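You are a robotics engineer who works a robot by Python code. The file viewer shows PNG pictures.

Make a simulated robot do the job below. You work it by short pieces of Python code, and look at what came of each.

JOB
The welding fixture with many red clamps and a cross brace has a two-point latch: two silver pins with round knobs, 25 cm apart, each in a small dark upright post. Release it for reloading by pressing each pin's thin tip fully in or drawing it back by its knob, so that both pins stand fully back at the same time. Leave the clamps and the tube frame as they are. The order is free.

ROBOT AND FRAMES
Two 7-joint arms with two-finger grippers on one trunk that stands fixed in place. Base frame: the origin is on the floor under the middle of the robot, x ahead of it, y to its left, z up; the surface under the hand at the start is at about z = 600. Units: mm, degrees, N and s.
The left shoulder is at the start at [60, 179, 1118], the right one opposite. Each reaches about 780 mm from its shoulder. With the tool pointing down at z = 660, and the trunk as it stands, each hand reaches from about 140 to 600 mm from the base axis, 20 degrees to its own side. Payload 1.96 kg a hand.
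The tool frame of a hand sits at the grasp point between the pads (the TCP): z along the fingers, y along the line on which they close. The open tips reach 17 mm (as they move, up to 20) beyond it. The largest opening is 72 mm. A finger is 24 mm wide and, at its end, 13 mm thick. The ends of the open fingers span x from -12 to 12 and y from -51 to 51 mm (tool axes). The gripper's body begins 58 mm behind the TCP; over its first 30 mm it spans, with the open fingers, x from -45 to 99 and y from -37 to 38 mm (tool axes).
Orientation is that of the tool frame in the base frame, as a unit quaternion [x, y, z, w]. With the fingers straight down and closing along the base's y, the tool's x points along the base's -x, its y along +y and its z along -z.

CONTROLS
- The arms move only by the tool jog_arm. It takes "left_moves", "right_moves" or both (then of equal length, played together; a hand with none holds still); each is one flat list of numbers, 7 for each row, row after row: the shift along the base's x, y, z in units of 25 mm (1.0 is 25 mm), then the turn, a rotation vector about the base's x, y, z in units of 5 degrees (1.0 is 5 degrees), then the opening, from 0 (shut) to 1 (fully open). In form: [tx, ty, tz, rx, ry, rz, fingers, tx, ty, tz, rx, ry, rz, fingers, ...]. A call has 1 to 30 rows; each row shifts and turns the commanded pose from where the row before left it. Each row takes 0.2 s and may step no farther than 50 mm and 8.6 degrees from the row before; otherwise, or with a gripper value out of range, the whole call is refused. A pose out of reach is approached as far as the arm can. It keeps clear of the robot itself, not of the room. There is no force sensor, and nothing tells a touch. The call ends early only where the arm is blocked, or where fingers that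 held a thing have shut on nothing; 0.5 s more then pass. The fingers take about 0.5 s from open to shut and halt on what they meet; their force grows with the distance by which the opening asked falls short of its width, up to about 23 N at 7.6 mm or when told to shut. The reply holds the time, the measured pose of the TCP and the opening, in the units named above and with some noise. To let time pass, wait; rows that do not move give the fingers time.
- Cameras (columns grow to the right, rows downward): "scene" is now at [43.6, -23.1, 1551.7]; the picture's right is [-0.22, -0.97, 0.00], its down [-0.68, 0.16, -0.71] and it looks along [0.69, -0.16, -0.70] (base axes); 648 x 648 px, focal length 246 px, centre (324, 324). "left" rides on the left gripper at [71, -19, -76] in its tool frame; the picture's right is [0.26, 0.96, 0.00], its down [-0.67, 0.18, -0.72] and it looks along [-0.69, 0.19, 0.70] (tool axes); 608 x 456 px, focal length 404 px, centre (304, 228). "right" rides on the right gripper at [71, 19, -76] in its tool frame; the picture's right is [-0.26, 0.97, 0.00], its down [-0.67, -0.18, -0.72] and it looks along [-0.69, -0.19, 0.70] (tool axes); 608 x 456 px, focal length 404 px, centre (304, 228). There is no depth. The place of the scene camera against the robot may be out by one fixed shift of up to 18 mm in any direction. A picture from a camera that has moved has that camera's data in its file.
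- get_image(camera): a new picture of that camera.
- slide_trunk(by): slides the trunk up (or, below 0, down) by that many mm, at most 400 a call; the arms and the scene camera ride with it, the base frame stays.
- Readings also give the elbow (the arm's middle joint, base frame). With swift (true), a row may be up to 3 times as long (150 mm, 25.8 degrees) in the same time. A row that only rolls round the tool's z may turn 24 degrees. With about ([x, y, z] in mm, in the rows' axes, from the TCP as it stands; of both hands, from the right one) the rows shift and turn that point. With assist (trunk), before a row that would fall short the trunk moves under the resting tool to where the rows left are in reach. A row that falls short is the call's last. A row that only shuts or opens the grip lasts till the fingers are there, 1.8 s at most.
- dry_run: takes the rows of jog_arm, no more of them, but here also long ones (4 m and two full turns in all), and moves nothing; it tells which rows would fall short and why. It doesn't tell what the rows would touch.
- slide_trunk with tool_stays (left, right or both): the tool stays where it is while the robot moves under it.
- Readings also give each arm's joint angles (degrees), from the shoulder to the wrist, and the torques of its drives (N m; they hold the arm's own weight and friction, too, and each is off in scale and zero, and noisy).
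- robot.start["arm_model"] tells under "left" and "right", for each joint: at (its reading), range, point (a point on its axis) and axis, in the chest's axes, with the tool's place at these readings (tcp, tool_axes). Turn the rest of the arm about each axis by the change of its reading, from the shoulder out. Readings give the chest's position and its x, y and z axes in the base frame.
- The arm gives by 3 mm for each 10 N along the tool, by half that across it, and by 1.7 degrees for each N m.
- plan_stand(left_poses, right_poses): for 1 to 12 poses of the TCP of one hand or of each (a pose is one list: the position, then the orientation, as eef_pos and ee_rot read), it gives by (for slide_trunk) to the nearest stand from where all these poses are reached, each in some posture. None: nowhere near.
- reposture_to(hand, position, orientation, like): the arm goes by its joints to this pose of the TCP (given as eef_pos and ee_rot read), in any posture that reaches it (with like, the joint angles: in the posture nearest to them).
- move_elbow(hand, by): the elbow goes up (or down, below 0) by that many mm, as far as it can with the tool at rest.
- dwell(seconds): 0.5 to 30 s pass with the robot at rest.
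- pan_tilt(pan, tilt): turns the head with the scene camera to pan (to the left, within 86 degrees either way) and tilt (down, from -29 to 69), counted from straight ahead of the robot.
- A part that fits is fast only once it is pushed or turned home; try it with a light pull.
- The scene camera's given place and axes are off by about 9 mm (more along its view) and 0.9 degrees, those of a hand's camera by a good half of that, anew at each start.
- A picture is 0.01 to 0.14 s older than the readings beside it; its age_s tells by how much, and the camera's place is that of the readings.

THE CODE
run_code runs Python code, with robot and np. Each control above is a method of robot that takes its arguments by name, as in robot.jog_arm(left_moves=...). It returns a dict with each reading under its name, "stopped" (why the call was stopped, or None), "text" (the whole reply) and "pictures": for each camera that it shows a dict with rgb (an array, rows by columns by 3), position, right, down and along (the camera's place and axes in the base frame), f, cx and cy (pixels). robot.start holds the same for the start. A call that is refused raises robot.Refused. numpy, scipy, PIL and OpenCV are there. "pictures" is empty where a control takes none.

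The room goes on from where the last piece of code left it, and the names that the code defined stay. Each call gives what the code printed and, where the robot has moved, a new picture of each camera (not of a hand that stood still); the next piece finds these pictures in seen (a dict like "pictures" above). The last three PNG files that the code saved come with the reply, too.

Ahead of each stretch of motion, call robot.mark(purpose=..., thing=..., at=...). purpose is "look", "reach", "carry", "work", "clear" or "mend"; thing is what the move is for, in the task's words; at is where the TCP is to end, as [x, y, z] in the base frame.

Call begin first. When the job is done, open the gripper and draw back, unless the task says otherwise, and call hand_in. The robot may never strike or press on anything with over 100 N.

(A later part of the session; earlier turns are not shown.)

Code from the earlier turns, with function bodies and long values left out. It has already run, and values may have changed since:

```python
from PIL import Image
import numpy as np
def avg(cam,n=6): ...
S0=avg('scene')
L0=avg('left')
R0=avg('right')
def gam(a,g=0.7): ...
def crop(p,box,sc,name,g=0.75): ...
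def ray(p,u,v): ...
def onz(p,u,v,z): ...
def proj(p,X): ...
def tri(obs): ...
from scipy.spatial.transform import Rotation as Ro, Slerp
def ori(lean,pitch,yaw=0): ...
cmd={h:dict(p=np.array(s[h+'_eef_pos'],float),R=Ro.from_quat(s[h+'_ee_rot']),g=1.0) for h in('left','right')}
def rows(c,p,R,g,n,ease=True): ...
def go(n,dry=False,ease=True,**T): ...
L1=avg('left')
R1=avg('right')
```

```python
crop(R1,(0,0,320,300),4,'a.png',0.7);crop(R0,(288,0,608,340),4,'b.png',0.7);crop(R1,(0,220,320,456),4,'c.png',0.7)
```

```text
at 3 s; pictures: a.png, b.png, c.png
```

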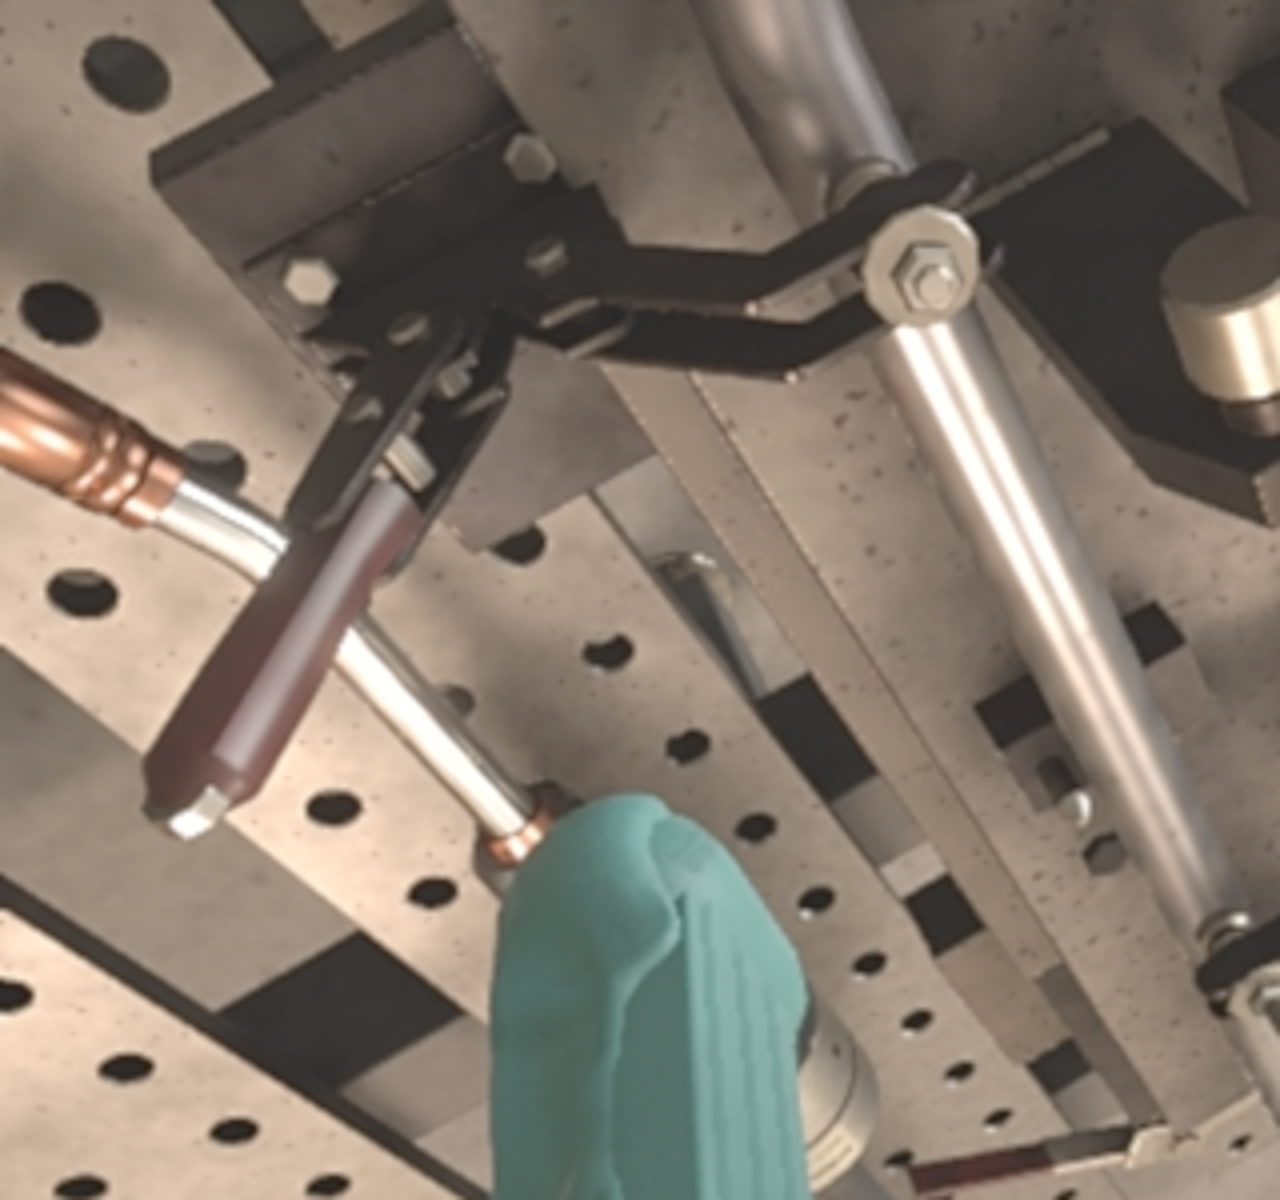

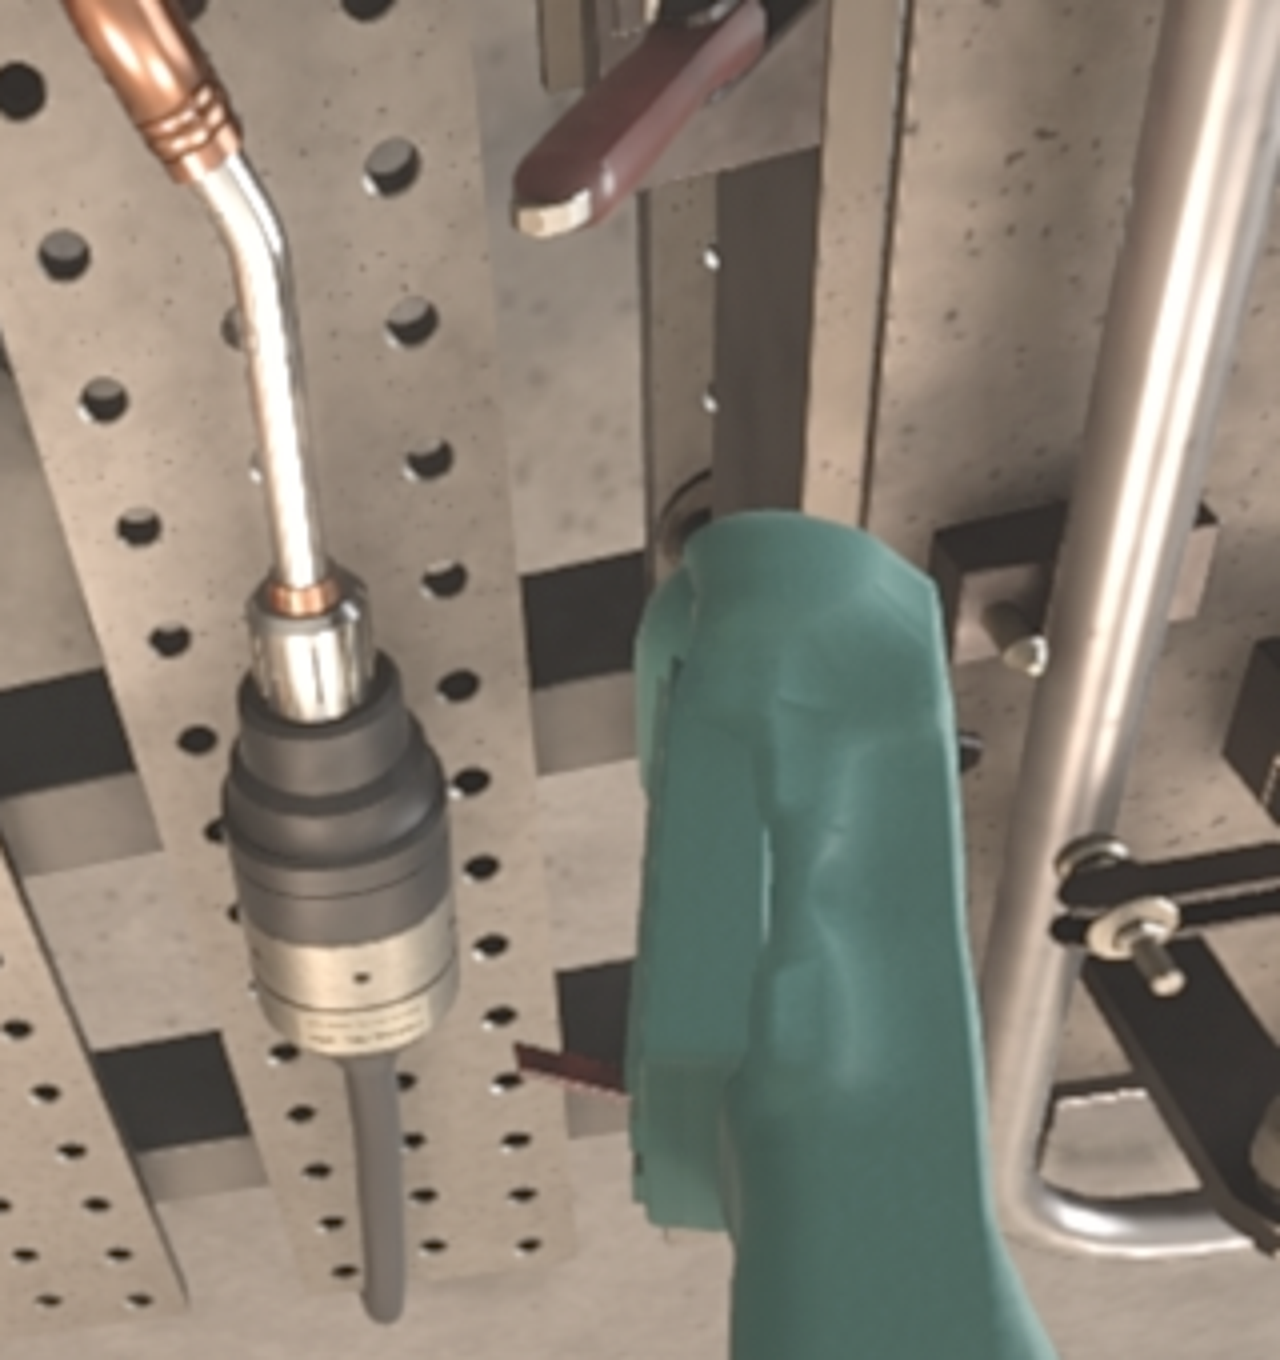

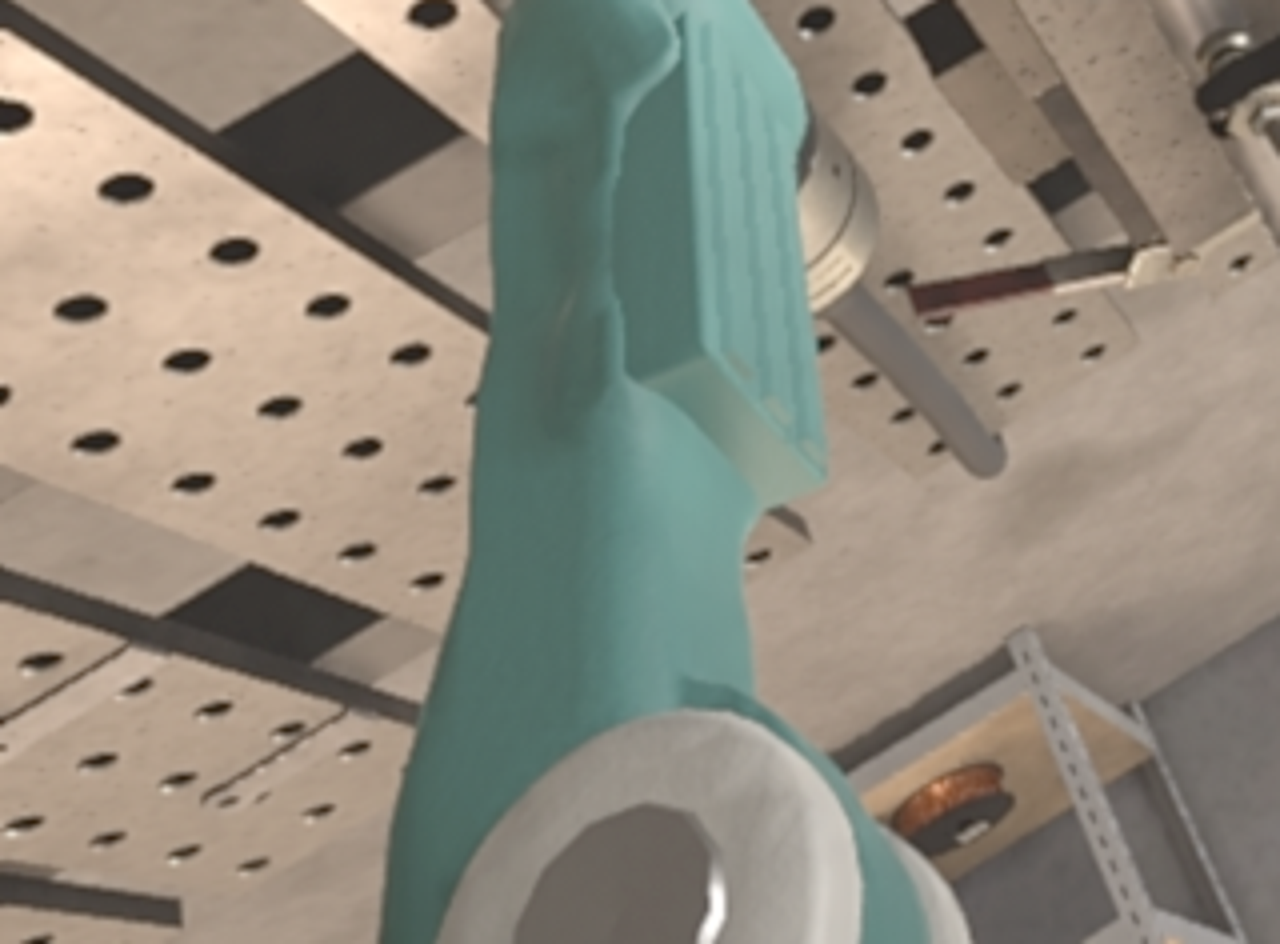

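```python
from scipy.optimize import least_squares
V={'S0':S0,'L0':L0,'L1':L1,'R0':R0,'R1':R1}
def c(o,sc,u,v): return (o[0]+u/sc,o[1]+v/sc)
Ra=lambda u,v:c((280,140),4,u,v); Lb=lambda u,v:c((100,130),4,u,v); Lc=lambda u,v:c((290,0),4,u,v)
Rd=lambda u,v:c((0,0),4,u,v); Re=lambda u,v:c((288,0),4,u,v); Sa=lambda u,v:c((240,300),9,u,v); Sb=lambda u,v:c((100,280),4.5,u,v)
Rf=lambda u,v:c((320,230),12,u,v); Lf=lambda u,v:c((210,0),12,u,v); Rn=lambda u,v:c((260,30),8,u,v)
OB={
'hex':{'R1':Ra(630,145),'L0':Lb(369,463),'L1':Lc(690,254),'S0':Sb(620,271)},
'bolt1':{'R1':Ra(606,563),'L1':Lc(117,560),'S0':Sa(107,72)},
'bolt2':{'R1':Ra(1142,228),'L1':Lc(853,1000),'L0':Lb(795,917),'S0':Sb(418,160)},
'loc1':{'R1':Ra(494,515),'L1':Lc(127,420)},
'ptA':{'R1':Rf(612,742),'L1':Lf(232,265)},
'ptB':{'R1':Rf(745,682),'L1':Lf(425,415)},
'ptA2':{'R1':Rf(620,792),'L1':Lf(212,385)},
'ptB2':{'R1':Rf(762,725),'L1':Lf(410,542)},
'shB':{'R1':Rf(762,555),'L1':Lf(645,385)},
'shA':{'R1':Rf(497,705),'L1':Lf(245,60)},
'dark':{'R1':Rd(192,820),'R0':Re(543,220),'S0':Sa(857,708)},
'loc2':{'R1':Rd(1080,820),'R0':Re(1032,668)},
'bolt3':{'R1':Ra(172,472),'R0':Re(1167,983)},
'blk':{'R1':Rd(976,708),'R0':Re(933,533)},
'blk2':{'R1':Rd(1185,643),'R0':Re(1217,521)},
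'red1':{'L0':(151.7,81),'R1':(516,29),'S0':Sb(608,450)},
'spool':{'R1':(970/4,220+830/4),'R0':(308,426),'L1':(144.5,107),'S0':(339,228)},
'sq':{'R1':Rd(357,932),'R0':Re(104,668)},
'knobN':{'R1':Rn(415,375),'S0':Sa(378,745)},
'knobF':{'R1':Rf(592,535),'S0':Sa(318,218)},
'boltN':{'R1':Rn(812,1018),'S0':Sa(356,605)},
'boltR':{'R1':Rd(935,286),'S0':Sa(503,812)},
}
for i,(a,b) in enumerate([((528,1245),(1093,1233)),((522,1195),(1064,1197)),((507,1082),(998,1118)),((490,945),(917,1021)),((469,780),(816,900)),((444,579),(687,746)),((429,459),(608,652))]):
    OB['h%d'%i]={'R0':Re(*a),'R1':Rd(*b)}
def adj(p,x):
    M=np.array([p['right'],p['down'],p['along']]).T
    M2=M@Ro.from_rotvec(x[3:6],degrees=True).as_matrix()
    q=dict(p);q['position']=p['position']+M@x[:3];q['right'],q['down'],q['along']=M2.T;return q
def BA(show=True):
    names=list(OB); vs=list(V)
    X0=[tri([(V[k],*uv) for k,uv in OB[n].items()])[0] for n in names]
    nv=len(vs)
    def cams(x): return {k:adj(V[k],x[6*'SLR'.index(k[0]):][:6]+x[18+6*i:][:6]) for i,k in enumerate(vs)}
    def f(x):
        C=cams(x);X=x[18+6*nv:].reshape(-1,3)
        r=[x[:18]/np.array([10,10,14,.6,.6,.6]+[3,3,4,.35,.35,.35]*2),x[18:18+6*nv]/np.array([.5,.5,.5,.1,.1,.1]*nv)]
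        for n,P in zip(names,X):
            for k,uv in OB[n].items(): r.append((proj(C[k],P)-uv)/0.6)
        return np.concatenate(r)
    sol=least_squares(f,np.r_[np.zeros(18+6*nv),np.ravel(X0)],loss='soft_l1',f_scale=2)
    x=sol.x;C=cams(x);X=dict(zip(names,x[18+6*nv:].reshape(-1,3)))
    cov=np.linalg.inv(sol.jac.T@sol.jac);sd=np.sqrt(np.diag(cov))
    if show:
        print(np.round(x[:18].reshape(3,6),2));print(np.round(sd[:18].reshape(3,6),2))
        for i,n in enumerate(names): print(n,np.round(X[n],1),np.round(sd[18+6*nv+3*i:][:3],1),{k:tuple(np.round(proj(C[k],X[n])-uv,1).tolist()) for k,uv in OB[n].items()})
    return x,C,X
xb,C,X=BA()
```

```text
[[-7.77 16.53 17.12  0.07  0.21 -0.89]
 [ 2.07  5.78  2.3  -0.17  0.09  0.3 ]
 [-0.87 -1.75 -0.51 -0.13 -0.28 -0.37]]
[[4.7  4.99 6.57 0.3  0.29 0.34]
 [2.2  2.15 2.78 0.22 0.24 0.24]
 [2.33 2.23 1.96 0.22 0.24 0.24]]
hex [759.9 168.1 783.2] [5.4 3.  6. ] {'R1': (-0.1, -0.3), 'L0': (-0.1, 0.2), 'L1': (-0.0, 0.1), 'S0': (0.4, 0.4)}
bolt1 [856.8  98.3 863.5] [7.4 2.7 5.1] {'R1': (0.1, -0.1), 'L1': (-0.0, -0.1), 'S0': (0.1, -0.4)}
bolt2 [854.9 325.4 862.6] [6.5 4.4 5.5] {'R1': (-0.0, 0.2), 'L1': (0.1, 0.1), 'L0': (0.1, -0.2), 'S0': (0.2, 0.0)}
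loc1 [875.7  82.8 817.5] [7.9 2.7 5.9] {'R1': (-0.0, -0.4), 'L1': (-0.2, 0.2)}
ptA [732.8   2.8 886.9] [5.3 2.3 4.3] {'R1': (0.0, 0.2), 'L1': (0.1, -0.1)}
ptB [732.7  16.  888.5] [5.3 2.2 4.2] {'R1': (0.0, 0.1), 'L1': (0.0, -0.0)}
ptA2 [743.8   2.2 886.8] [5.4 2.3 4.3] {'R1': (0.1, 0.4), 'L1': (0.2, -0.1)}
ptB2 [743.4  16.4 888.9] [5.4 2.2 4.3] {'R1': (0.1, 0.6), 'L1': (0.3, -0.2)}
shB [734.6  24.5 878. ] [5.3 2.3 4.4] {'R1': (0.0, 0.2), 'L1': (0.1, -0.1)}
shA [732.3  -3.  876.2] [5.2 2.3 4.4] {'R1': (-0.1, -1.6), 'L1': (-0.5, 0.3)}
dark [ 451.7 -148.8  877. ] [2.5 2.5 3.6] {'R1': (-0.2, -0.2), 'R0': (0.1, 0.2), 'S0': (-0.4, -0.6)}
loc2 [600.5 -45.4 821.8] [3.5 2.6 4.4] {'R1': (0.0, 0.0), 'R0': (-0.0, -0.0)}
bolt3 [658.8 -26.5 864.3] [4.1 2.5 4.1] {'R1': (0.4, 0.4), 'R0': (-0.2, -0.4)}
blk [589.8 -52.9 783.8] [3.5 2.7 4.8] {'R1': (-0.2, -0.2), 'R0': (0.1, 0.2)}
blk2 [587.9  -3.7 801.8] [3.5 2.8 4.6] {'R1': (-0.1, -0.1), 'R0': (0.1, 0.1)}
red1 [499.  147.3 887.8] [2.7 2.5 3.8] {'L0': (-0.0, 0.1), 'R1': (-0.0, -0.0), 'S0': (-0.0, 0.3)}
spool [3102.6 -909.1  169.5] [130.5  42.3  49.8] {'R1': (-1.0, -0.5), 'R0': (0.5, 0.9), 'L1': (0.1, -0.2), 'S0': (-0.0, -0.2)}
sq [ 688.8 -268.8  625.8] [6.7 4.5 9.5] {'R1': (1.1, 1.1), 'R0': (-0.7, -3.5)}
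knobN [471.3  12.9 864.9] [6.1 3.2 8.7] {'R1': (0.0, 0.2), 'S0': (-0.1, 1.4)}
knobF [737.2  13.2 865.8] [8.7 2.6 5.8] {'R1': (-0.1, 0.1), 'S0': (-0.2, 0.1)}
boltN [498.4  11.6 916.9] [5.8 2.8 5.6] {'R1': (0.0, -0.0), 'S0': (0.1, -0.2)}
boltR [456.7 -26.3 842.9] [10.2  3.  17.2] {'R1': (-0.0, -0.1), 'S0': (-0.1, -0.4)}
h0 [1129.1 -144.6  620.3] [16.7  3.9 11.9] {'R0': (0.1, 0.1), 'R1': (-0.1, -0.1)}
h1 [1083.3 -144.5  618.4] [15.2  3.8 11.5] {'R0': (-0.0, -0.0), 'R1': (0.0, 0.0)}
h2 [ 988.9 -145.   616.4] [12.3  3.7 10.6] {'R0': (0.0, 0.0), 'R1': (-0.0, -0.0)}
h3 [ 890.4 -145.2  616.3] [9.6 3.5 9.8] {'R0': (0.1, 0.1), 'R1': (-0.1, -0.1)}
h4 [ 793.1 -145.5  615.3] [7.4 3.5 9. ] {'R0': (0.1, 0.2), 'R1': (-0.1, -0.1)}
h5 [ 696.  -145.8  614.7] [5.6 3.4 8.3] {'R0': (-0.0, -0.1), 'R1': (0.1, 0.1)}
h6 [ 647.  -145.9  614.7] [4.8 3.4 8. ] {'R0': (-0.1, -0.1), 'R1': (0.1, 0.1)}
at 3 s; pictures: none, as the robot has not moved
```

```python
def onx(p,u,v,x):
    o,d=ray(p,u,v); return o+d*(x-o[0])/d[0]
for xx in (478,483,488):
  print('near face x',xx)
  for n,uv in dict(tA=(425,712),tB=(648,585),sA=(182,622),sB=(700,430),stemtop=(500,620)).items(): print(' ',n,np.round(onx(C['R1'],*Rn(*uv),xx),1))
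print('base corner', onz(C['R1'],*Rd(1142,118),781))
for n,uv in dict(tA=(425,712),tB=(648,585),tA2=(462,812),tB2=(690,690)).items(): print(' ',n,np.round(onz(C['R1'],*Rn(*uv),888),1))
for z in (862,866,870,874):
    print(z,'near knob face',np.round(onz(C['R1'],*Rn(380,283),z),1),'far',np.round(onz(C['R1'],*Rf(565,485),z),1))
import cv2
def circ(cen,r,n=48):
    t=np.linspace(0,2*np.pi,n);return np.array(cen,float)+np.c_[0*t,r*np.cos(t),r*np.sin(t)]
def over(p,box,sc,name,curves,g=0.6):
    im=np.array(Image.fromarray(gam(p['rgb'],g)).crop(box).resize((int((box[2]-box[0])*sc),int((box[3]-box[1])*sc)),Image.BICUBIC))
    for i,cu in enumerate(curves):
        pts=np.array([(proj(p,P)-box[:2])*sc for P in cu]).round().astype(np.int32)
        cv2.polylines(im,[pts],False,[(0,255,0),(255,255,0),(0,200,255),(255,0,255)][i%4],1,cv2.LINE_AA)
    Image.fromarray(im).save(name)
# fit circles
def fitc(pts,cam,z,y=None,x=None):
    def f(q):
        return [np.linalg.norm(onx(cam,u,v,q[0])[1:]-[q[1],z])-q[2] for u,v in pts]
    return least_squares(f,[onz(cam,*np.mean(pts,0),z)[0],10,10]).x
nf=[Rn(*p) for p in [(245,320),(290,245),(370,200),(450,193),(510,225),(510,280),(450,345),(370,378),(290,368)]]
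nb=[Rn(*p) for p in [(295,510),(350,555),(420,563),(490,540),(550,495),(583,425)]]
ns=[Rn(*p) for p in [(365,595),(400,625),(460,633),(520,605),(560,565),(570,525)]]
ff=[Rf(*p) for p in [(455,500),(480,430),(540,390),(610,385),(665,440),(665,520),(610,575),(540,585),(480,555)]]
fb=[Lf(*p) for p in [(265,80),(300,170),(380,230),(460,255),(560,235),(640,185),(685,80)]]
fs=[Lf(*p) for p in [(320,220),(380,290),(460,318),(540,295),(585,250)]]
for z in (864,868,872):
    print(z,[np.round(fitc(p,C['R1'],z),1) for p in (nf,nb,ns,ff)],[np.round(fitc(p,C['L1'],z),1) for p in (fb,fs)])
```

```text
near face x 478
  tA [478.   -1.8 890.8]
  tB [478.   17.1 890.8]
  sA [478.  -11.4 868.2]
  sB [478.   28.8 878.5]
  stemtop [478.    7.1 886.1]
near face x 483
  tA [ 4.83e+02 -1.00e-01  8.85e+02]
  tB [483.   19.4 885. ]
  sA [483.  -10.  861.6]
  sB [483.   31.5 872.3]
  stemtop [483.    9.1 880.1]
near face x 488
  tA [488.    1.6 879.2]
  tB [488.   21.7 879.2]
  sA [488.   -8.7 855.1]
  sB [488.   34.1 866.1]
  stemtop [488.   11.  874.2]
base corner [483.52607873  30.44076756 781.        ]
  tA [480.4  -1.  888. ]
  tB [480.4  18.2 888. ]
  tA2 [ 4.907e+02 -6.000e-01  8.880e+02]
  tB2 [491.5  19.6 888. ]
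862 near knob face [464.8  13.2 862. ] far [733.   13.3 862. ]
866 near knob face [462.1  11.9 866. ] far [725.1  12.  866. ]
870 near knob face [459.4  10.7 870. ] far [717.3  10.8 870. ]
874 near knob face [456.7   9.4 874. ] far [709.4   9.5 874. ]
864 [array([463.5,  12.6,  10.5]), array([479.7,  12.9,  11.6]), array([489.3,  13. ,   8.6]), array([728.8,  12.7,  10.4])] [array([737.7,   5.3,  12.4]), array([748.6,   5.4,   8.4])]
868 [array([460.8,  11.4,  10.3]), array([476.7,  11.6,  11.4]), array([486. ,  11.7,   8.4]), array([721. ,  11.4,  10.2])] [array([732.3,   7. ,  12.1]), array([743. ,   7.1,   8.3])]
872 [array([458.1,  10.1,  10.1]), array([473.6,  10.3,  11.1]), array([482.8,  10.4,   8.2]), array([713.1,  10.1,  10. ])] [array([726.9,   8.6,  11.8]), array([737.4,   8.8,   8.1])]
at 3 s; pictures: none, as the robot has not moved
```

```python
print('handle tip',tri([(C['L1'],*Lc(527,458)),(C['S0'],*Sb(630,235))]))
for n,uv,xx in [('piv1',Ra(428,213),650),('piv2',Ra(348,262),650),('armtop',Ra(380,275),652),('tape0',Ra(445,240),659),('tape1',Ra(620,260),659),('armtip',Ra(85,420),653)]:
    print(n,np.round(onx(C['R1'],*uv,xx),1))
print('tape1',tri([(C['L1'],*Lc(430,25)),(C['R1'],*Ra(620,260))]))
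for n,uv,xx in [('npiv',(783/2,158/2),489),('npiv2',(845/2,121/2),489),('narmtip',Rn(545,930),491),('narmbend',(770/2,250/2),491)]:
    print(n,np.round(onx(C['R1'],*uv,xx),1))
print('near plate bolt',tri([(C['L0'],208/3,38/3),(C['R1'],828/2,66/2)]))
for z in (840,850,860):
  print('plate corner',np.round(onz(C['R1'],*Rn(668,222),z),1),np.round(onz(C['R1'],*Rn(738,565),z),1))
print('riser foot',np.round(onz(C['R1'],611/2,45/2,781),1))
```

```text
handle tip (array([676.10040455, 132.95077379, 909.93770325]), [array([-1.8, -0.5]), array([-0.3,  0.1])])
piv1 [650.   62.  842.5]
piv2 [650.   38.2 842.9]
armtop [652.   42.8 849.8]
tape0 [659.   63.7 846. ]
tape1 [659.   93.1 877.1]
armtip [653.  -38.2 841.5]
tape1 (array([655.03621586,  91.69300452, 879.07767672]), [array([-0.7,  0.3]), array([ 0.1, -0.4])])
npiv [489.   56.8 881.8]
npiv2 [489.   80.3 881.1]
narmtip [491.   -1.6 903. ]
narmbend [491.   32.4 911.1]
near plate bolt (array([487.7688784 ,  93.10987441, 854.39319522]), [array([-0.1,  0.4]), array([-0. , -0.3])])
plate corner [488.2  46.4 840. ] [525.1  46.4 840. ]
plate corner [481.1  42.  850. ] [516.3  42.  850. ]
plate corner [473.9  37.7 860. ] [507.6  37.7 860. ]
riser foot [486.3  47.2 781. ]
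at 3 s; pictures: none, as the robot has not moved
```

```python
OL=ori(-20,33);OR=ori(12,10)
zl=OL.apply([0,0,1]);zr=OR.apply([0,0,1])
GL=np.array([711,10.5,876.]);GR=np.array([462,9,876.])
go(12,dry=True,left=(GL,OL,.6),right=(GR,OR,.6))
robot.mark(purpose="reach",thing="knobs of the two latch pins",at=[float(v) for v in GR-45*zr])
r=go(9,left=(GL-45*zl,OL,.58),right=(GR-45*zr,OR,.58))
S2=avg('scene');L2=avg('left');R2=avg('right')
V['L2']=L2;V['R2']=R2
C['L2']=adj(L2,xb[6:12]);C['R2']=adj(R2,xb[12:18])
def knob(xf,y,z): return [circ([xf-25,y,z],10),circ([xf-9,y,z],11),circ([xf,y,z],8)]
over(C['L2'],(150,0,450,250),4,'a.png',knob(733,9.5,874));over(C['R2'],(150,0,450,250),4,'b.png',knob(482,9.5,873))
```

```text
every row is in reach
time_s: 5.9
left_eef_pos: [683.7, 23.0, 912.3]
left_ee_rot: [-0.047, 0.944, -0.164, 0.281]
left_finger_gap: 41.2
left_joint angles: [-8.5, 61.6, 4.7, 64.1, 21.5, 19.1, -3.0]
left_joint torques: [-0.71, -17.15, 0.24, -6.68, 0.35, -0.64, -0.11]
left_elbow: [312.1, 138.1, 1217.7]
right_eef_pos: [452.3, 0.9, 919.1]
right_ee_rot: [0.008, 0.99, 0.105, 0.09]
right_finger_gap: 41.0
right_joint angles: [-23.3, 30.8, -2.0, 112.3, 20.3, 23.9, 5.0]
right_joint torques: [0.47, -12.51, 0.53, -5.28, 0.22, -0.17, -0.06]
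right_elbow: [214.1, -115.5, 1330.6]
left joints allow a turn about the tool's z of: [220.0, -200.0]
right joints allow a turn about the tool's z of: [200.0, -240.0]
trunk travel left (down, up): [-663.0, 327.0]
chest position: [2.3, 0.3, 1116.7]
chest axes: [[1.0, 0.0, -0.0024], [0.0, 1.0, -0.0001], [0.0024, 0.0001, 1.0]]
head pan, tilt: [-12.9, 44.5]
at 6 s; pictures: scene, right, left, a.png, b.png
```

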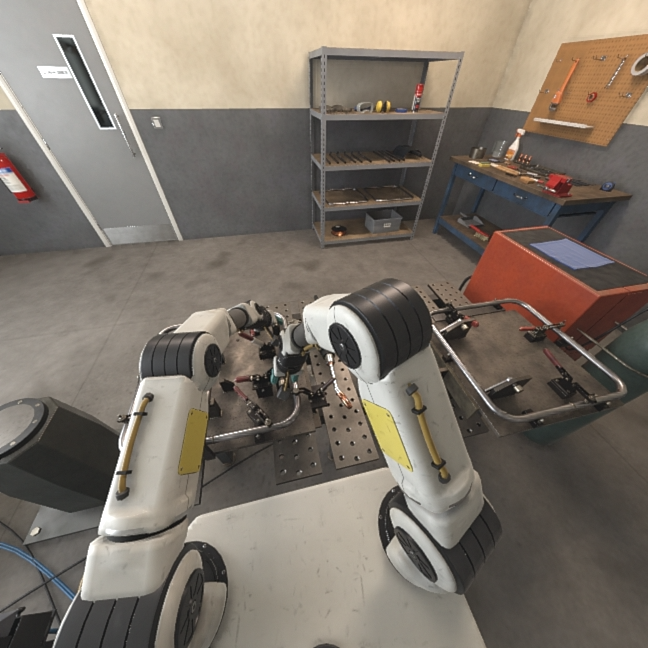

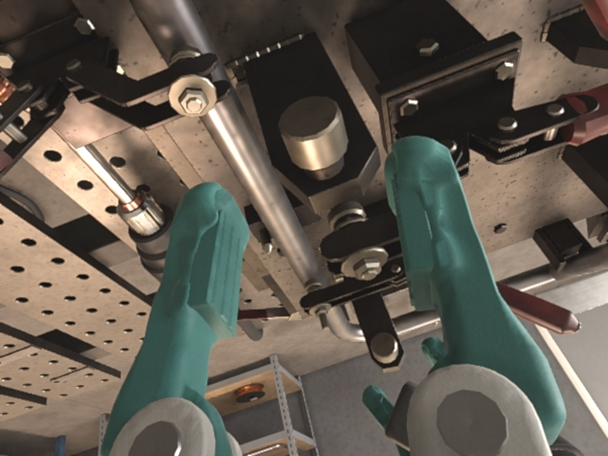

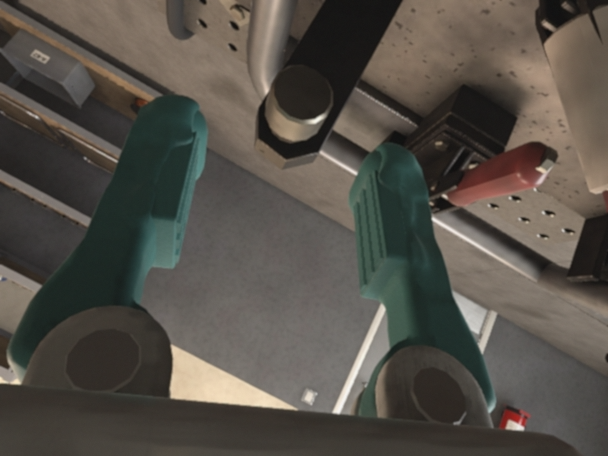

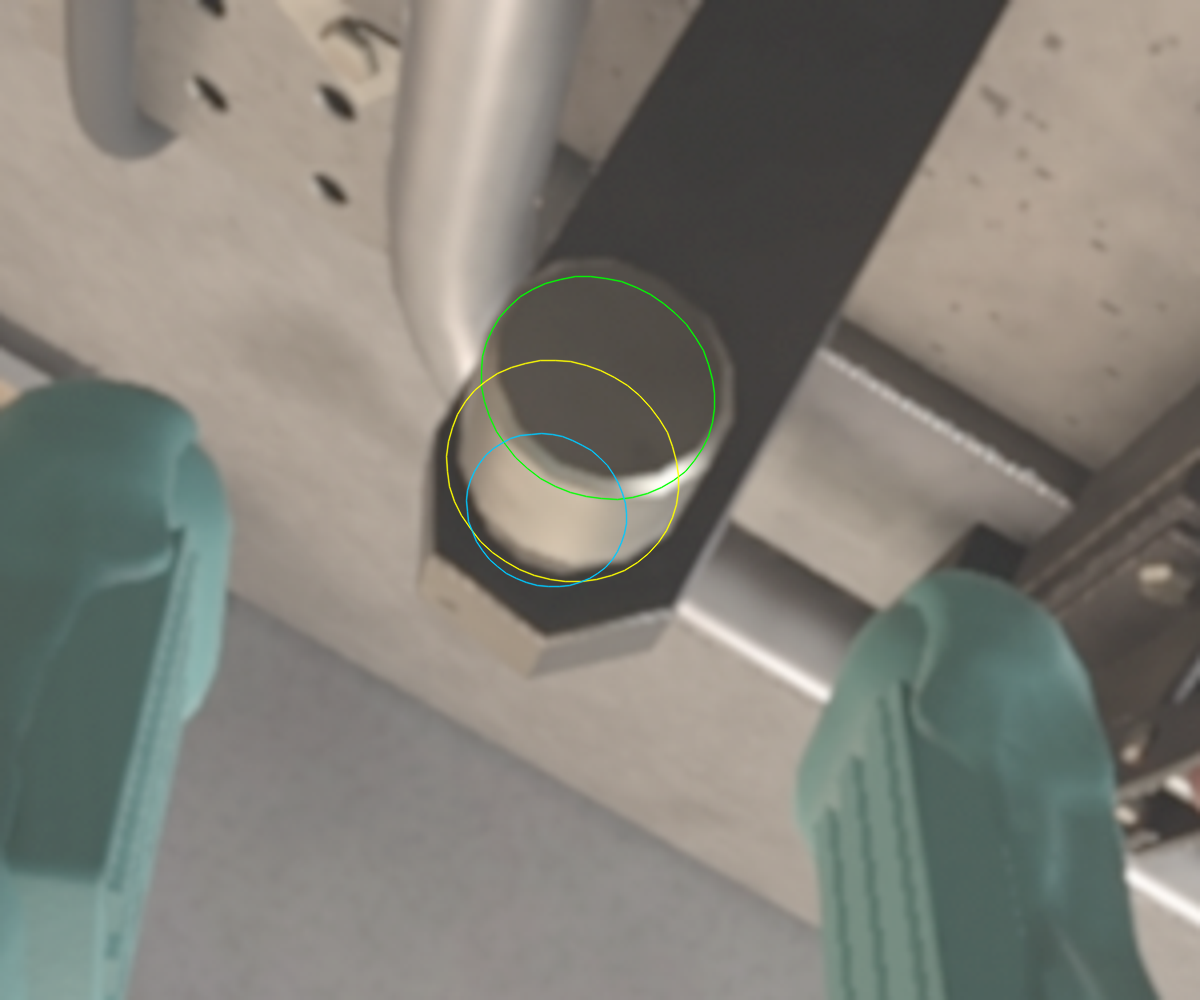

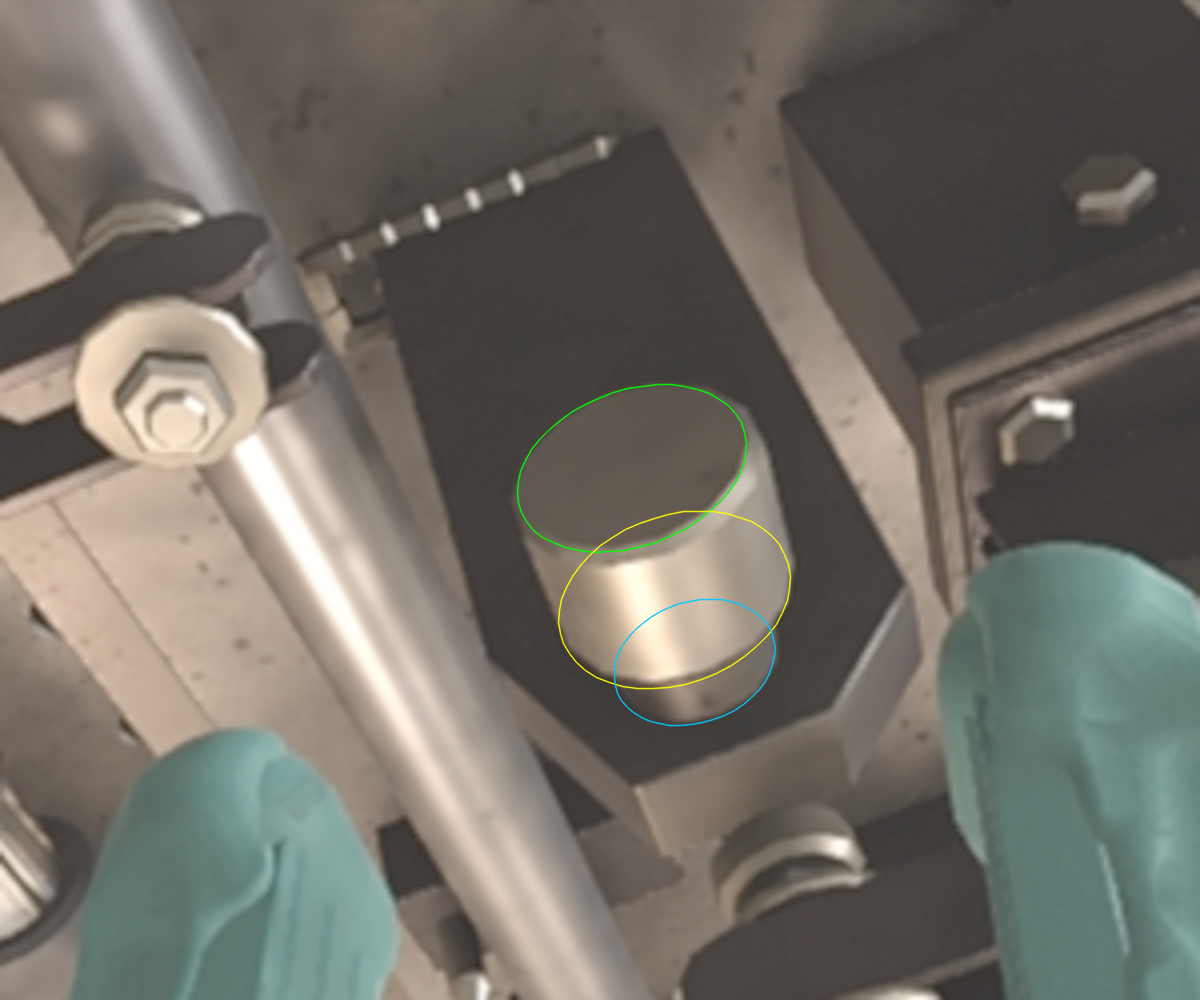

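```python
Q=lambda u,v:c((150,0),4,u,v)
OB['ptA']['L2']=Q(433,555);OB['ptB']['L2']=Q(545,638);OB['ptA2']['L2']=Q(418,598);OB['ptB2']['L2']=Q(528,677);OB['shB']['L2']=Q(671,608)
OB['shA']={'L1':Lf(245,60),'L2':Q(436,428)}
OB['h0']['L2']=Q(330,189);OB['h1']['L2']=Q(336,102)
OB['nA']={'R1':Rn(425,712),'R2':Q(636,786)};OB['nB']={'R1':Rn(648,585),'R2':Q(832,709)};OB['nB2']={'R1':Rn(690,690),'R2':Q(853,783)}
OB['nsB']={'R1':Rn(700,430),'R2':Q(905,582)};OB['nfoot']={'R1':Rd(1142,118),'R2':Q(660,127)}
OB['nface']={'R1':Rn(380,283),'R2':Q(631,466)};OB['fface']={'R1':Rf(565,485),'L2':Q(608,372)}
OB['boltR']['R2']=Q(176,424);OB['riser']={'R1':Rd(1222,92),'R2':Q(781,102)}
OB['hex']['R2']=(501,229.5);OB['spool']['R2']=(253,396)
for k in('sq','knobN','knobF'): OB.pop(k,None)
xb,C,X=BA()
```

```text
[[-1.133e+01  1.598e+01  1.605e+01  1.000e-02  4.800e-01 -9.600e-01]
 [ 2.180e+00  5.750e+00  2.840e+00  3.000e-02  6.000e-02  3.800e-01]
 [ 2.500e-01 -2.190e+00 -1.300e+00  3.000e-02 -6.100e-01 -2.600e-01]]
[[4.64 4.48 5.57 0.26 0.29 0.32]
 [1.88 2.03 2.28 0.18 0.18 0.19]
 [2.07 2.08 1.85 0.17 0.2  0.18]]
hex [758.1 167.5 782.5] [3.4 2.4 3.4] {'R1': (0.2, -0.1), 'L0': (-0.2, 0.3), 'L1': (-0.2, 0.1), 'S0': (0.3, 0.6), 'R2': (0.0, -0.5)}
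bolt1 [857.6  97.9 860.6] [5.4 2.3 3.4] {'R1': (0.0, -0.1), 'L1': (-0.1, -0.0), 'S0': (-0.0, -0.2)}
bolt2 [854.5 324.7 860.6] [4.2 3.2 3.6] {'R1': (0.1, 0.2), 'L1': (-0.0, 0.0), 'L0': (0.1, -0.2), 'S0': (0.1, 0.1)}
loc1 [876.2  82.4 814.3] [5.8 2.3 4. ] {'R1': (-0.0, -0.4), 'L1': (-0.3, 0.2)}
ptA [732.8   2.3 884.6] [3.7 1.9 2.7] {'R1': (-0.3, 0.2), 'L1': (0.0, -0.2), 'L2': (0.1, 0.1)}
ptB [733.   15.5 886.1] [3.6 1.9 2.6] {'R1': (-0.4, 0.0), 'L1': (0.1, -0.1), 'L2': (0.0, 0.2)}
ptA2 [742.9   2.1 885.2] [3.7 1.9 2.7] {'R1': (0.3, 0.3), 'L1': (0.2, -0.0), 'L2': (-0.1, -0.1)}
ptB2 [743.8  15.8 886.4] [3.7 1.9 2.6] {'R1': (-0.4, 0.6), 'L1': (0.2, -0.3), 'L2': (0.1, 0.2)}
shB [733.5  24.6 876.4] [3.6 2.  2.7] {'R1': (0.3, -0.0), 'L1': (0.4, -0.1), 'L2': (-0.3, -0.1)}
shA [734.   -3.9 872.3] [4.2 2.  3. ] {'L1': (-0.2, 0.0), 'L2': (0.1, -0.0)}
dark [ 450.6 -148.7  876.1] [2.4 2.  2.9] {'R1': (-0.0, 0.0), 'R0': (-0.1, -0.1), 'S0': (-0.4, -0.3)}
loc2 [601.5 -45.3 818.5] [3.2 2.  3.5] {'R1': (0.0, 0.0), 'R0': (-0.0, -0.0)}
bolt3 [660.6 -26.5 861.2] [3.7 2.  3.2] {'R1': (0.3, 0.3), 'R0': (-0.1, -0.4)}
blk [590.7 -52.8 780.1] [3.2 2.1 3.9] {'R1': (-0.1, -0.1), 'R0': (0.1, 0.1)}
blk2 [589.2  -3.  797.9] [3.2 2.2 3.8] {'R1': (-0.1, -0.1), 'R0': (0.1, 0.1)}
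red1 [498.  147.4 888. ] [2.3 2.2 2.5] {'L0': (-0.0, 0.0), 'R1': (0.0, 0.1), 'S0': (-0.1, 0.4)}
spool [3222.2 -957.7  113.6] [101.6  35.1  37.7] {'R1': (-0.9, -0.4), 'R0': (0.8, 0.4), 'L1': (0.4, 0.1), 'S0': (0.2, -0.2), 'R2': (-0.4, 0.4)}
boltN [497.5  12.  916.6] [5.4 2.6 4.9] {'R1': (0.0, -0.0), 'S0': (0.0, -0.0)}
boltR [450.  -26.7 851.8] [2.6 2.  2.3] {'R1': (0.1, 0.1), 'S0': (0.1, -0.2), 'R2': (-0.0, -0.1)}
h0 [1153.6 -148.2  601. ] [10.6  3.4  7.7] {'R0': (-0.2, 0.2), 'R1': (0.4, -0.4), 'L2': (-0.2, -0.1)}
h1 [1102.1 -147.9  601.7] [9.3 3.3 7.3] {'R0': (-0.2, -0.0), 'R1': (0.4, -0.2), 'L2': (-0.1, -0.0)}
h2 [ 998.  -147.9  605.3] [10.9  3.1  8.8] {'R0': (-0.0, -0.1), 'R1': (0.1, 0.1)}
h3 [ 896.8 -147.6  606.4] [8.5 2.9 8.1] {'R0': (0.0, 0.0), 'R1': (-0.0, -0.0)}
h4 [ 797.2 -147.5  606.4] [6.6 2.8 7.5] {'R0': (0.0, 0.1), 'R1': (-0.1, -0.1)}
h5 [ 698.1 -147.3  606.9] [5.  2.7 6.9] {'R0': (-0.1, -0.2), 'R1': (0.1, 0.1)}
h6 [ 648.3 -147.3  607.5] [4.4 2.7 6.7] {'R0': (-0.1, -0.3), 'R1': (0.2, 0.2)}
nA [483.3   0.9 883.2] [2.8 2.  2.2] {'R1': (0.2, 0.1), 'R2': (-0.1, -0.1)}
nB [484.   20.9 882.2] [2.9 2.1 2.3] {'R1': (-0.0, -0.0), 'R2': (0.0, 0.0)}
nB2 [492.7  20.9 884.8] [2.9 2.  2.2] {'R1': (-0.6, -0.2), 'R2': (0.3, 0.2)}
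nsB [481.9  32.1 872. ] [3.  2.1 2.6] {'R1': (0.1, 0.0), 'R2': (-0.0, -0.0)}
nfoot [483.5  31.8 777.5] [3.5 2.4 4.7] {'R1': (-0.1, -0.1), 'R2': (0.0, 0.1)}
nface [456.5  10.5 872.4] [2.8 2.  2.4] {'R1': (0.1, 0.1), 'R2': (-0.0, -0.0)}
fface [709.4   9.4 872. ] [4.3 1.9 3.2] {'R1': (-0.0, -0.0), 'L2': (-0.0, 0.0)}
riser [485.1  47.7 780.2] [3.8 2.6 5.3] {'R1': (-0.2, -0.2), 'R2': (0.1, 0.2)}
at 6 s; pictures: none, as the robot has not moved
```

```python
for h,k,a,b,gap in(('left','L2',Q(178,535),Q(905,685),41.2),('right','R2',Q(275,845),Q(985,705),41.0)):
    P=np.array(r[h+'_eef_pos']);Rr=Ro.from_quat(r[h+'_ee_rot'])
    for g in (gap,gap+2):
        f=lambda q:np.r_[proj(C[k],P+Rr.apply([q[0],q[1]-g/2,q[2]]))-a,proj(C[k],P+Rr.apply([q[0],q[1]+g/2,q[2]]))-b]
        so=least_squares(f,[8,0,10]);print(h,g,np.round(so.x,1),np.round(so.fun,1))
    kf=X['fface' if h=='left' else 'nface']+[8,0,0]
    print('knob centre in tool',np.round(Rr.inv().apply(kf-P),1),'cmd-meas',np.round(cmd[h]['p']-P,1))
```

```text
left 41.2 [14.  -5.4 -4.2] [ 0.2 -0.9 -0.2  1. ]
left 43.2 [11.5 -4.9 -0.6] [ 0.2 -0.9 -0.2  1. ]
knob centre in tool [-4.9  0.8 54. ] cmd-meas [ 2.8  0.4 -0.8]
right 41.0 [16.8  2.3 -7.4] [ 0.1  0.3 -0.  -0.2]
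right 43.0 [14.   1.4 -4.1] [ 0.1  0.3 -0.  -0.2]
knob centre in tool [-3.4 -0.5 49.1] cmd-meas [ 1.9 -1.1  0.2]
at 6 s; pictures: none, as the robot has not moved
```

```python
crop(L2,(0,60,520,456),2.5,'a.png',0.55);crop(R2,(88,100,608,456),2.5,'b.png',0.6)
def toolcam(p,P,Rr):
    q=dict(p);q['position']=Rr.inv().apply(p['position']-P)
    for k in('right','down','along'):q[k]=Rr.inv().apply(p[k])
    return q
TC={}
for h,k in(('left','L2'),('right','R2')):
    P=np.array(r[h+'_eef_pos']);Rr=Ro.from_quat(r[h+'_ee_rot'])
    TC[h]=toolcam(C[k],P,Rr);n=toolcam(V[k],P,Rr)
    print(h,np.round(n['position'],1),np.round(TC[h]['position'],1),np.round(n['along'],3),np.round(TC[h]['along'],3))
print(robot.get_image(camera='left')['text'])
```

```text
left [ 71.2 -19.8 -76.2] [ 65.5 -16.1 -78.6] [-0.69   0.187  0.699] [-0.69   0.187  0.699]
right [ 71.3  17.7 -76.6] [ 73.7  18.9 -75.9] [-0.69  -0.187  0.699] [-0.687 -0.198  0.699]
taken
at 6 s; pictures: a.png, b.png
```

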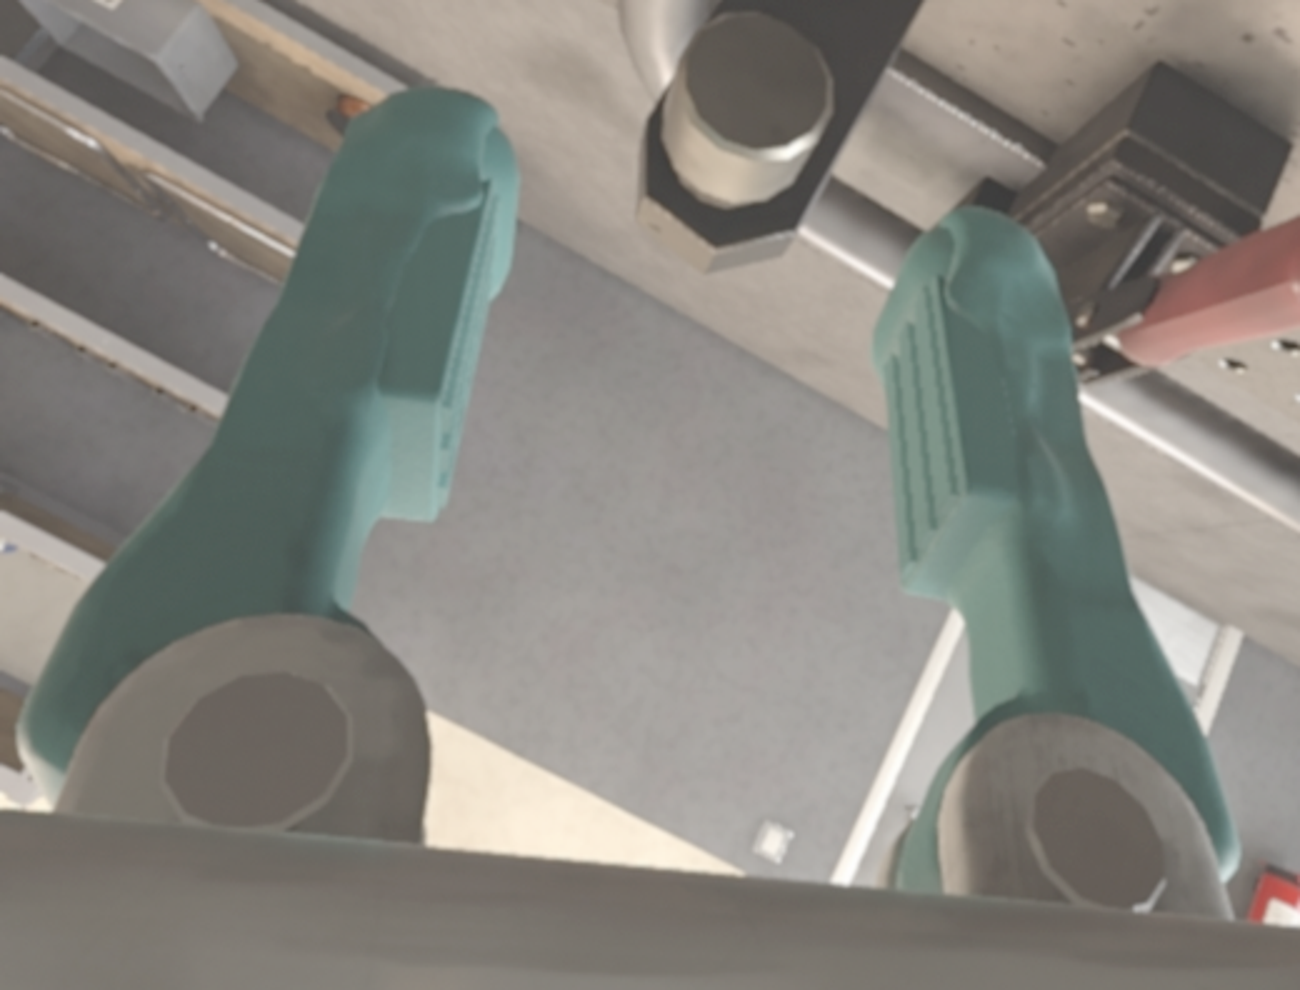

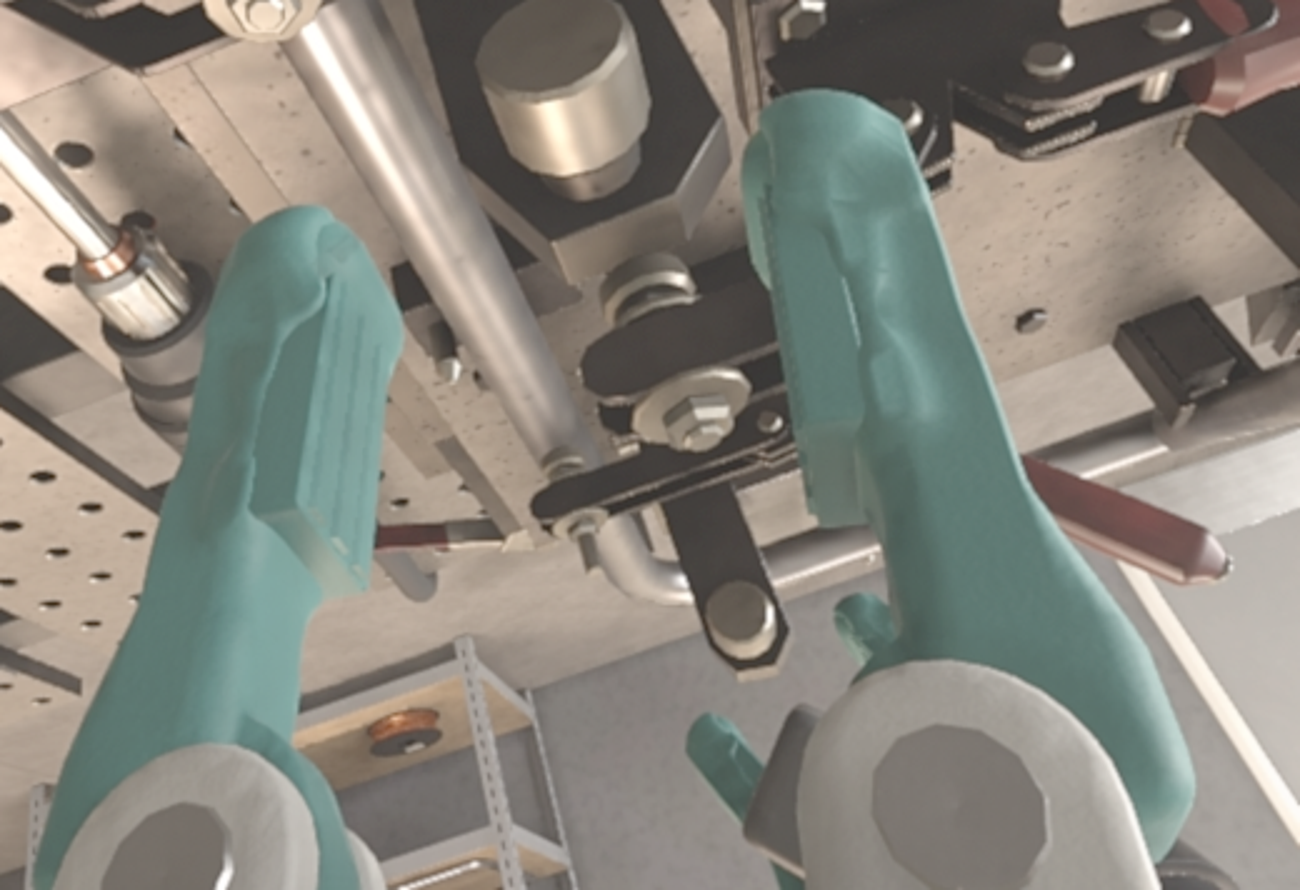

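```python
A=lambda u,v:c((0,60),2.5,u,v);B=lambda u,v:c((88,100),2.5,u,v)
FF=[dict(L=(A(487,183),A(945,280)),R=(B(327,280),B(770,187))),
    dict(L=(A(438,402),A(965,493)),R=(B(298,508),B(803,432))),
    dict(L=(A(436,519),A(905,590)),R=(B(365,590),B(820,526))),
    dict(L=(A(258,750),A(1097,840)),R=(B(163,872),B(960,808)))]
def nomcam(sg):
    h,k=(('left','L2') if sg<0 else ('right','R2'))
    n=toolcam(V[k],np.array(r2[h+'_eef_pos']),Ro.from_quat(r2[h+'_ee_rot']));n['position']=np.array([71.3,19.*sg,-76.3]);return n
r2=r
NC={'L':nomcam(-1),'R':nomcam(1)}
OB['fface']['R2']=B(738,615);OB['ptA']['R2']=B(736,669);OB['ptB']['R2']=B(776,663);OB['boltN']['R2']=B(703,438);OB['bolt3']['R2']=B(593,572);OB['loc2']['R2']=B(451,380);OB['hex']['R2']=B(1033,323);OB['spool']['R2']=B(413,748)
OB['red2']={'R2':B(1228,567),'L1':Lc(527,458)}
def BA2():
    names=list(OB); vs=list(V); nv=len(vs); o=18+6*nv
    X0=[tri([(V[k],*uv) for k,uv in OB[n].items()])[0] for n in names]
    def cams(x): return {k:adj(V[k],x[6*'SLR'.index(k[0]):][:6]+x[18+6*i:][:6]) for i,k in enumerate(vs)}
    def f(x):
        C=cams(x);F=x[o:o+12].reshape(4,3);X=x[o+12:].reshape(-1,3)
        r=[x[:18]/np.array([10,10,14,.6,.6,.6]+[3.5,3.5,4,.35,.35,.35]*2),x[18:o]/np.array([.5,.5,.5,.1,.1,.1]*nv)]
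        for n,P in zip(names,X):
            for k,uv in OB[n].items(): r.append((proj(C[k],P)-uv)/0.6)
        r.append([(F[1,0]+F[2,0])/.5,(F[1,1]-F[2,1])/.5,(F[1,2]-F[2,2])/.5])
        for d,P in zip(FF,F):
            for k in 'LR':
                cc=adj(NC[k],x[6*'SLR'.index(k):][:6])
                r.append((proj(cc,P*[1,-1,1])-d[k][0])/1.5);r.append((proj(cc,P)-d[k][1])/1.5)
        return np.concatenate(r)
    sol=least_squares(f,np.r_[np.zeros(o),[10,21,0,10,21,-20,-10,21,-20,20,25,-55],np.ravel(X0)],loss='soft_l1',f_scale=2)
    x=sol.x;sd=np.sqrt(np.diag(np.linalg.inv(sol.jac.T@sol.jac)))
    print(np.round(x[:18].reshape(3,6),2).tolist());print(np.round(sd[:18].reshape(3,6),2));print(np.round(x[o:o+12].reshape(4,3),1));print(np.round(sol.fun[-32:]*1.5,1))
    X=dict(zip(names,x[o+12:].reshape(-1,3)))
    for i,n in enumerate(names):
        if n[0] in 'pnfs' or n.startswith('bolt'): print(n,np.round(X[n],1),np.round(sd[o+12+3*i:][:3],1))
    return x,cams(x),X
xb,C,X=BA2()
P=np.array(r['left_eef_pos']);Rr=Ro.from_quat(r['left_ee_rot'])
over(C['R2'],(340,300,470,430),8,'a.png',[[P+Rr.apply(q) for q in [(12,sg*22,-10),(12,sg*22,18),(-12,sg*22,18),(-12,sg*22,-10)]] for sg in(-1,1)])
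```

```text
[[-6.6, 13.98, 15.41, -0.23, 0.14, -0.82], [5.18, 6.15, 1.91, 0.03, -0.01, 0.39], [-1.15, -3.85, -0.59, 0.07, -0.32, -0.13]]
[[3.91 4.16 5.12 0.26 0.27 0.3 ]
 [0.31 1.01 1.71 0.16 0.15 0.14]
 [0.3  1.18 1.74 0.15 0.16 0.13]]
[[  8.4  23.8   5.9]
 [  7.4  22.  -23.3]
 [ -7.4  22.  -23.2]
 [  8.8  25.8 -52.9]]
[ 0.1 -0.5  0.   0.4 -0.  -0.7  0.1  0.7  1.1  0.5  0.7  0.9  0.4 -0.1
  0.7 -1.3 -0.5 -0.2 -0.1  0.3 -0.5 -0.3 -0.9  0.4 -0.4 -0.6 -0.3  0.
  0.   0.7 -0.3 -0.1]
bolt1 [859.3 100.4 859. ] [4.8 1.3 2.3]
bolt2 [854.5 327.5 860.2] [3.8 2.3 2.2]
ptA [735.3   3.7 881.9] [2.9 0.7 1.3]
ptB [734.5  17.3 884. ] [2.9 0.7 1.3]
ptA2 [744.7   3.6 883. ] [3.  0.7 1.3]
ptB2 [745.6  17.6 884.2] [3.  0.7 1.3]
shB [735.3  26.5 874. ] [3.  0.7 1.4]
shA [736.3  -2.7 869.5] [3.5 0.8 1.7]
bolt3 [656.8 -26.2 862.1] [2.7 0.7 1.5]
spool [3047.2 -892.6  175.8] [78.8 27.1 27.9]
boltN [496.8  12.1 914.4] [2.2 0.5 1.3]
boltR [449.3 -26.1 850.5] [2.1 0.6 1.9]
nA [482.    1.4 882.3] [2.3 0.5 1.7]
nB [482.5  21.2 881.6] [2.4 0.6 1.8]
nB2 [491.1  21.2 884.2] [2.4 0.6 1.7]
nsB [480.4  32.3 871.7] [2.5 0.8 2.1]
nfoot [483.2  33.  775.8] [3.1 1.1 4.4]
nface [455.3  10.9 871.7] [2.2 0.6 2. ]
fface [706.5  11.1 872. ] [3.2 0.7 1.7]
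at 6 s; pictures: a.png
```

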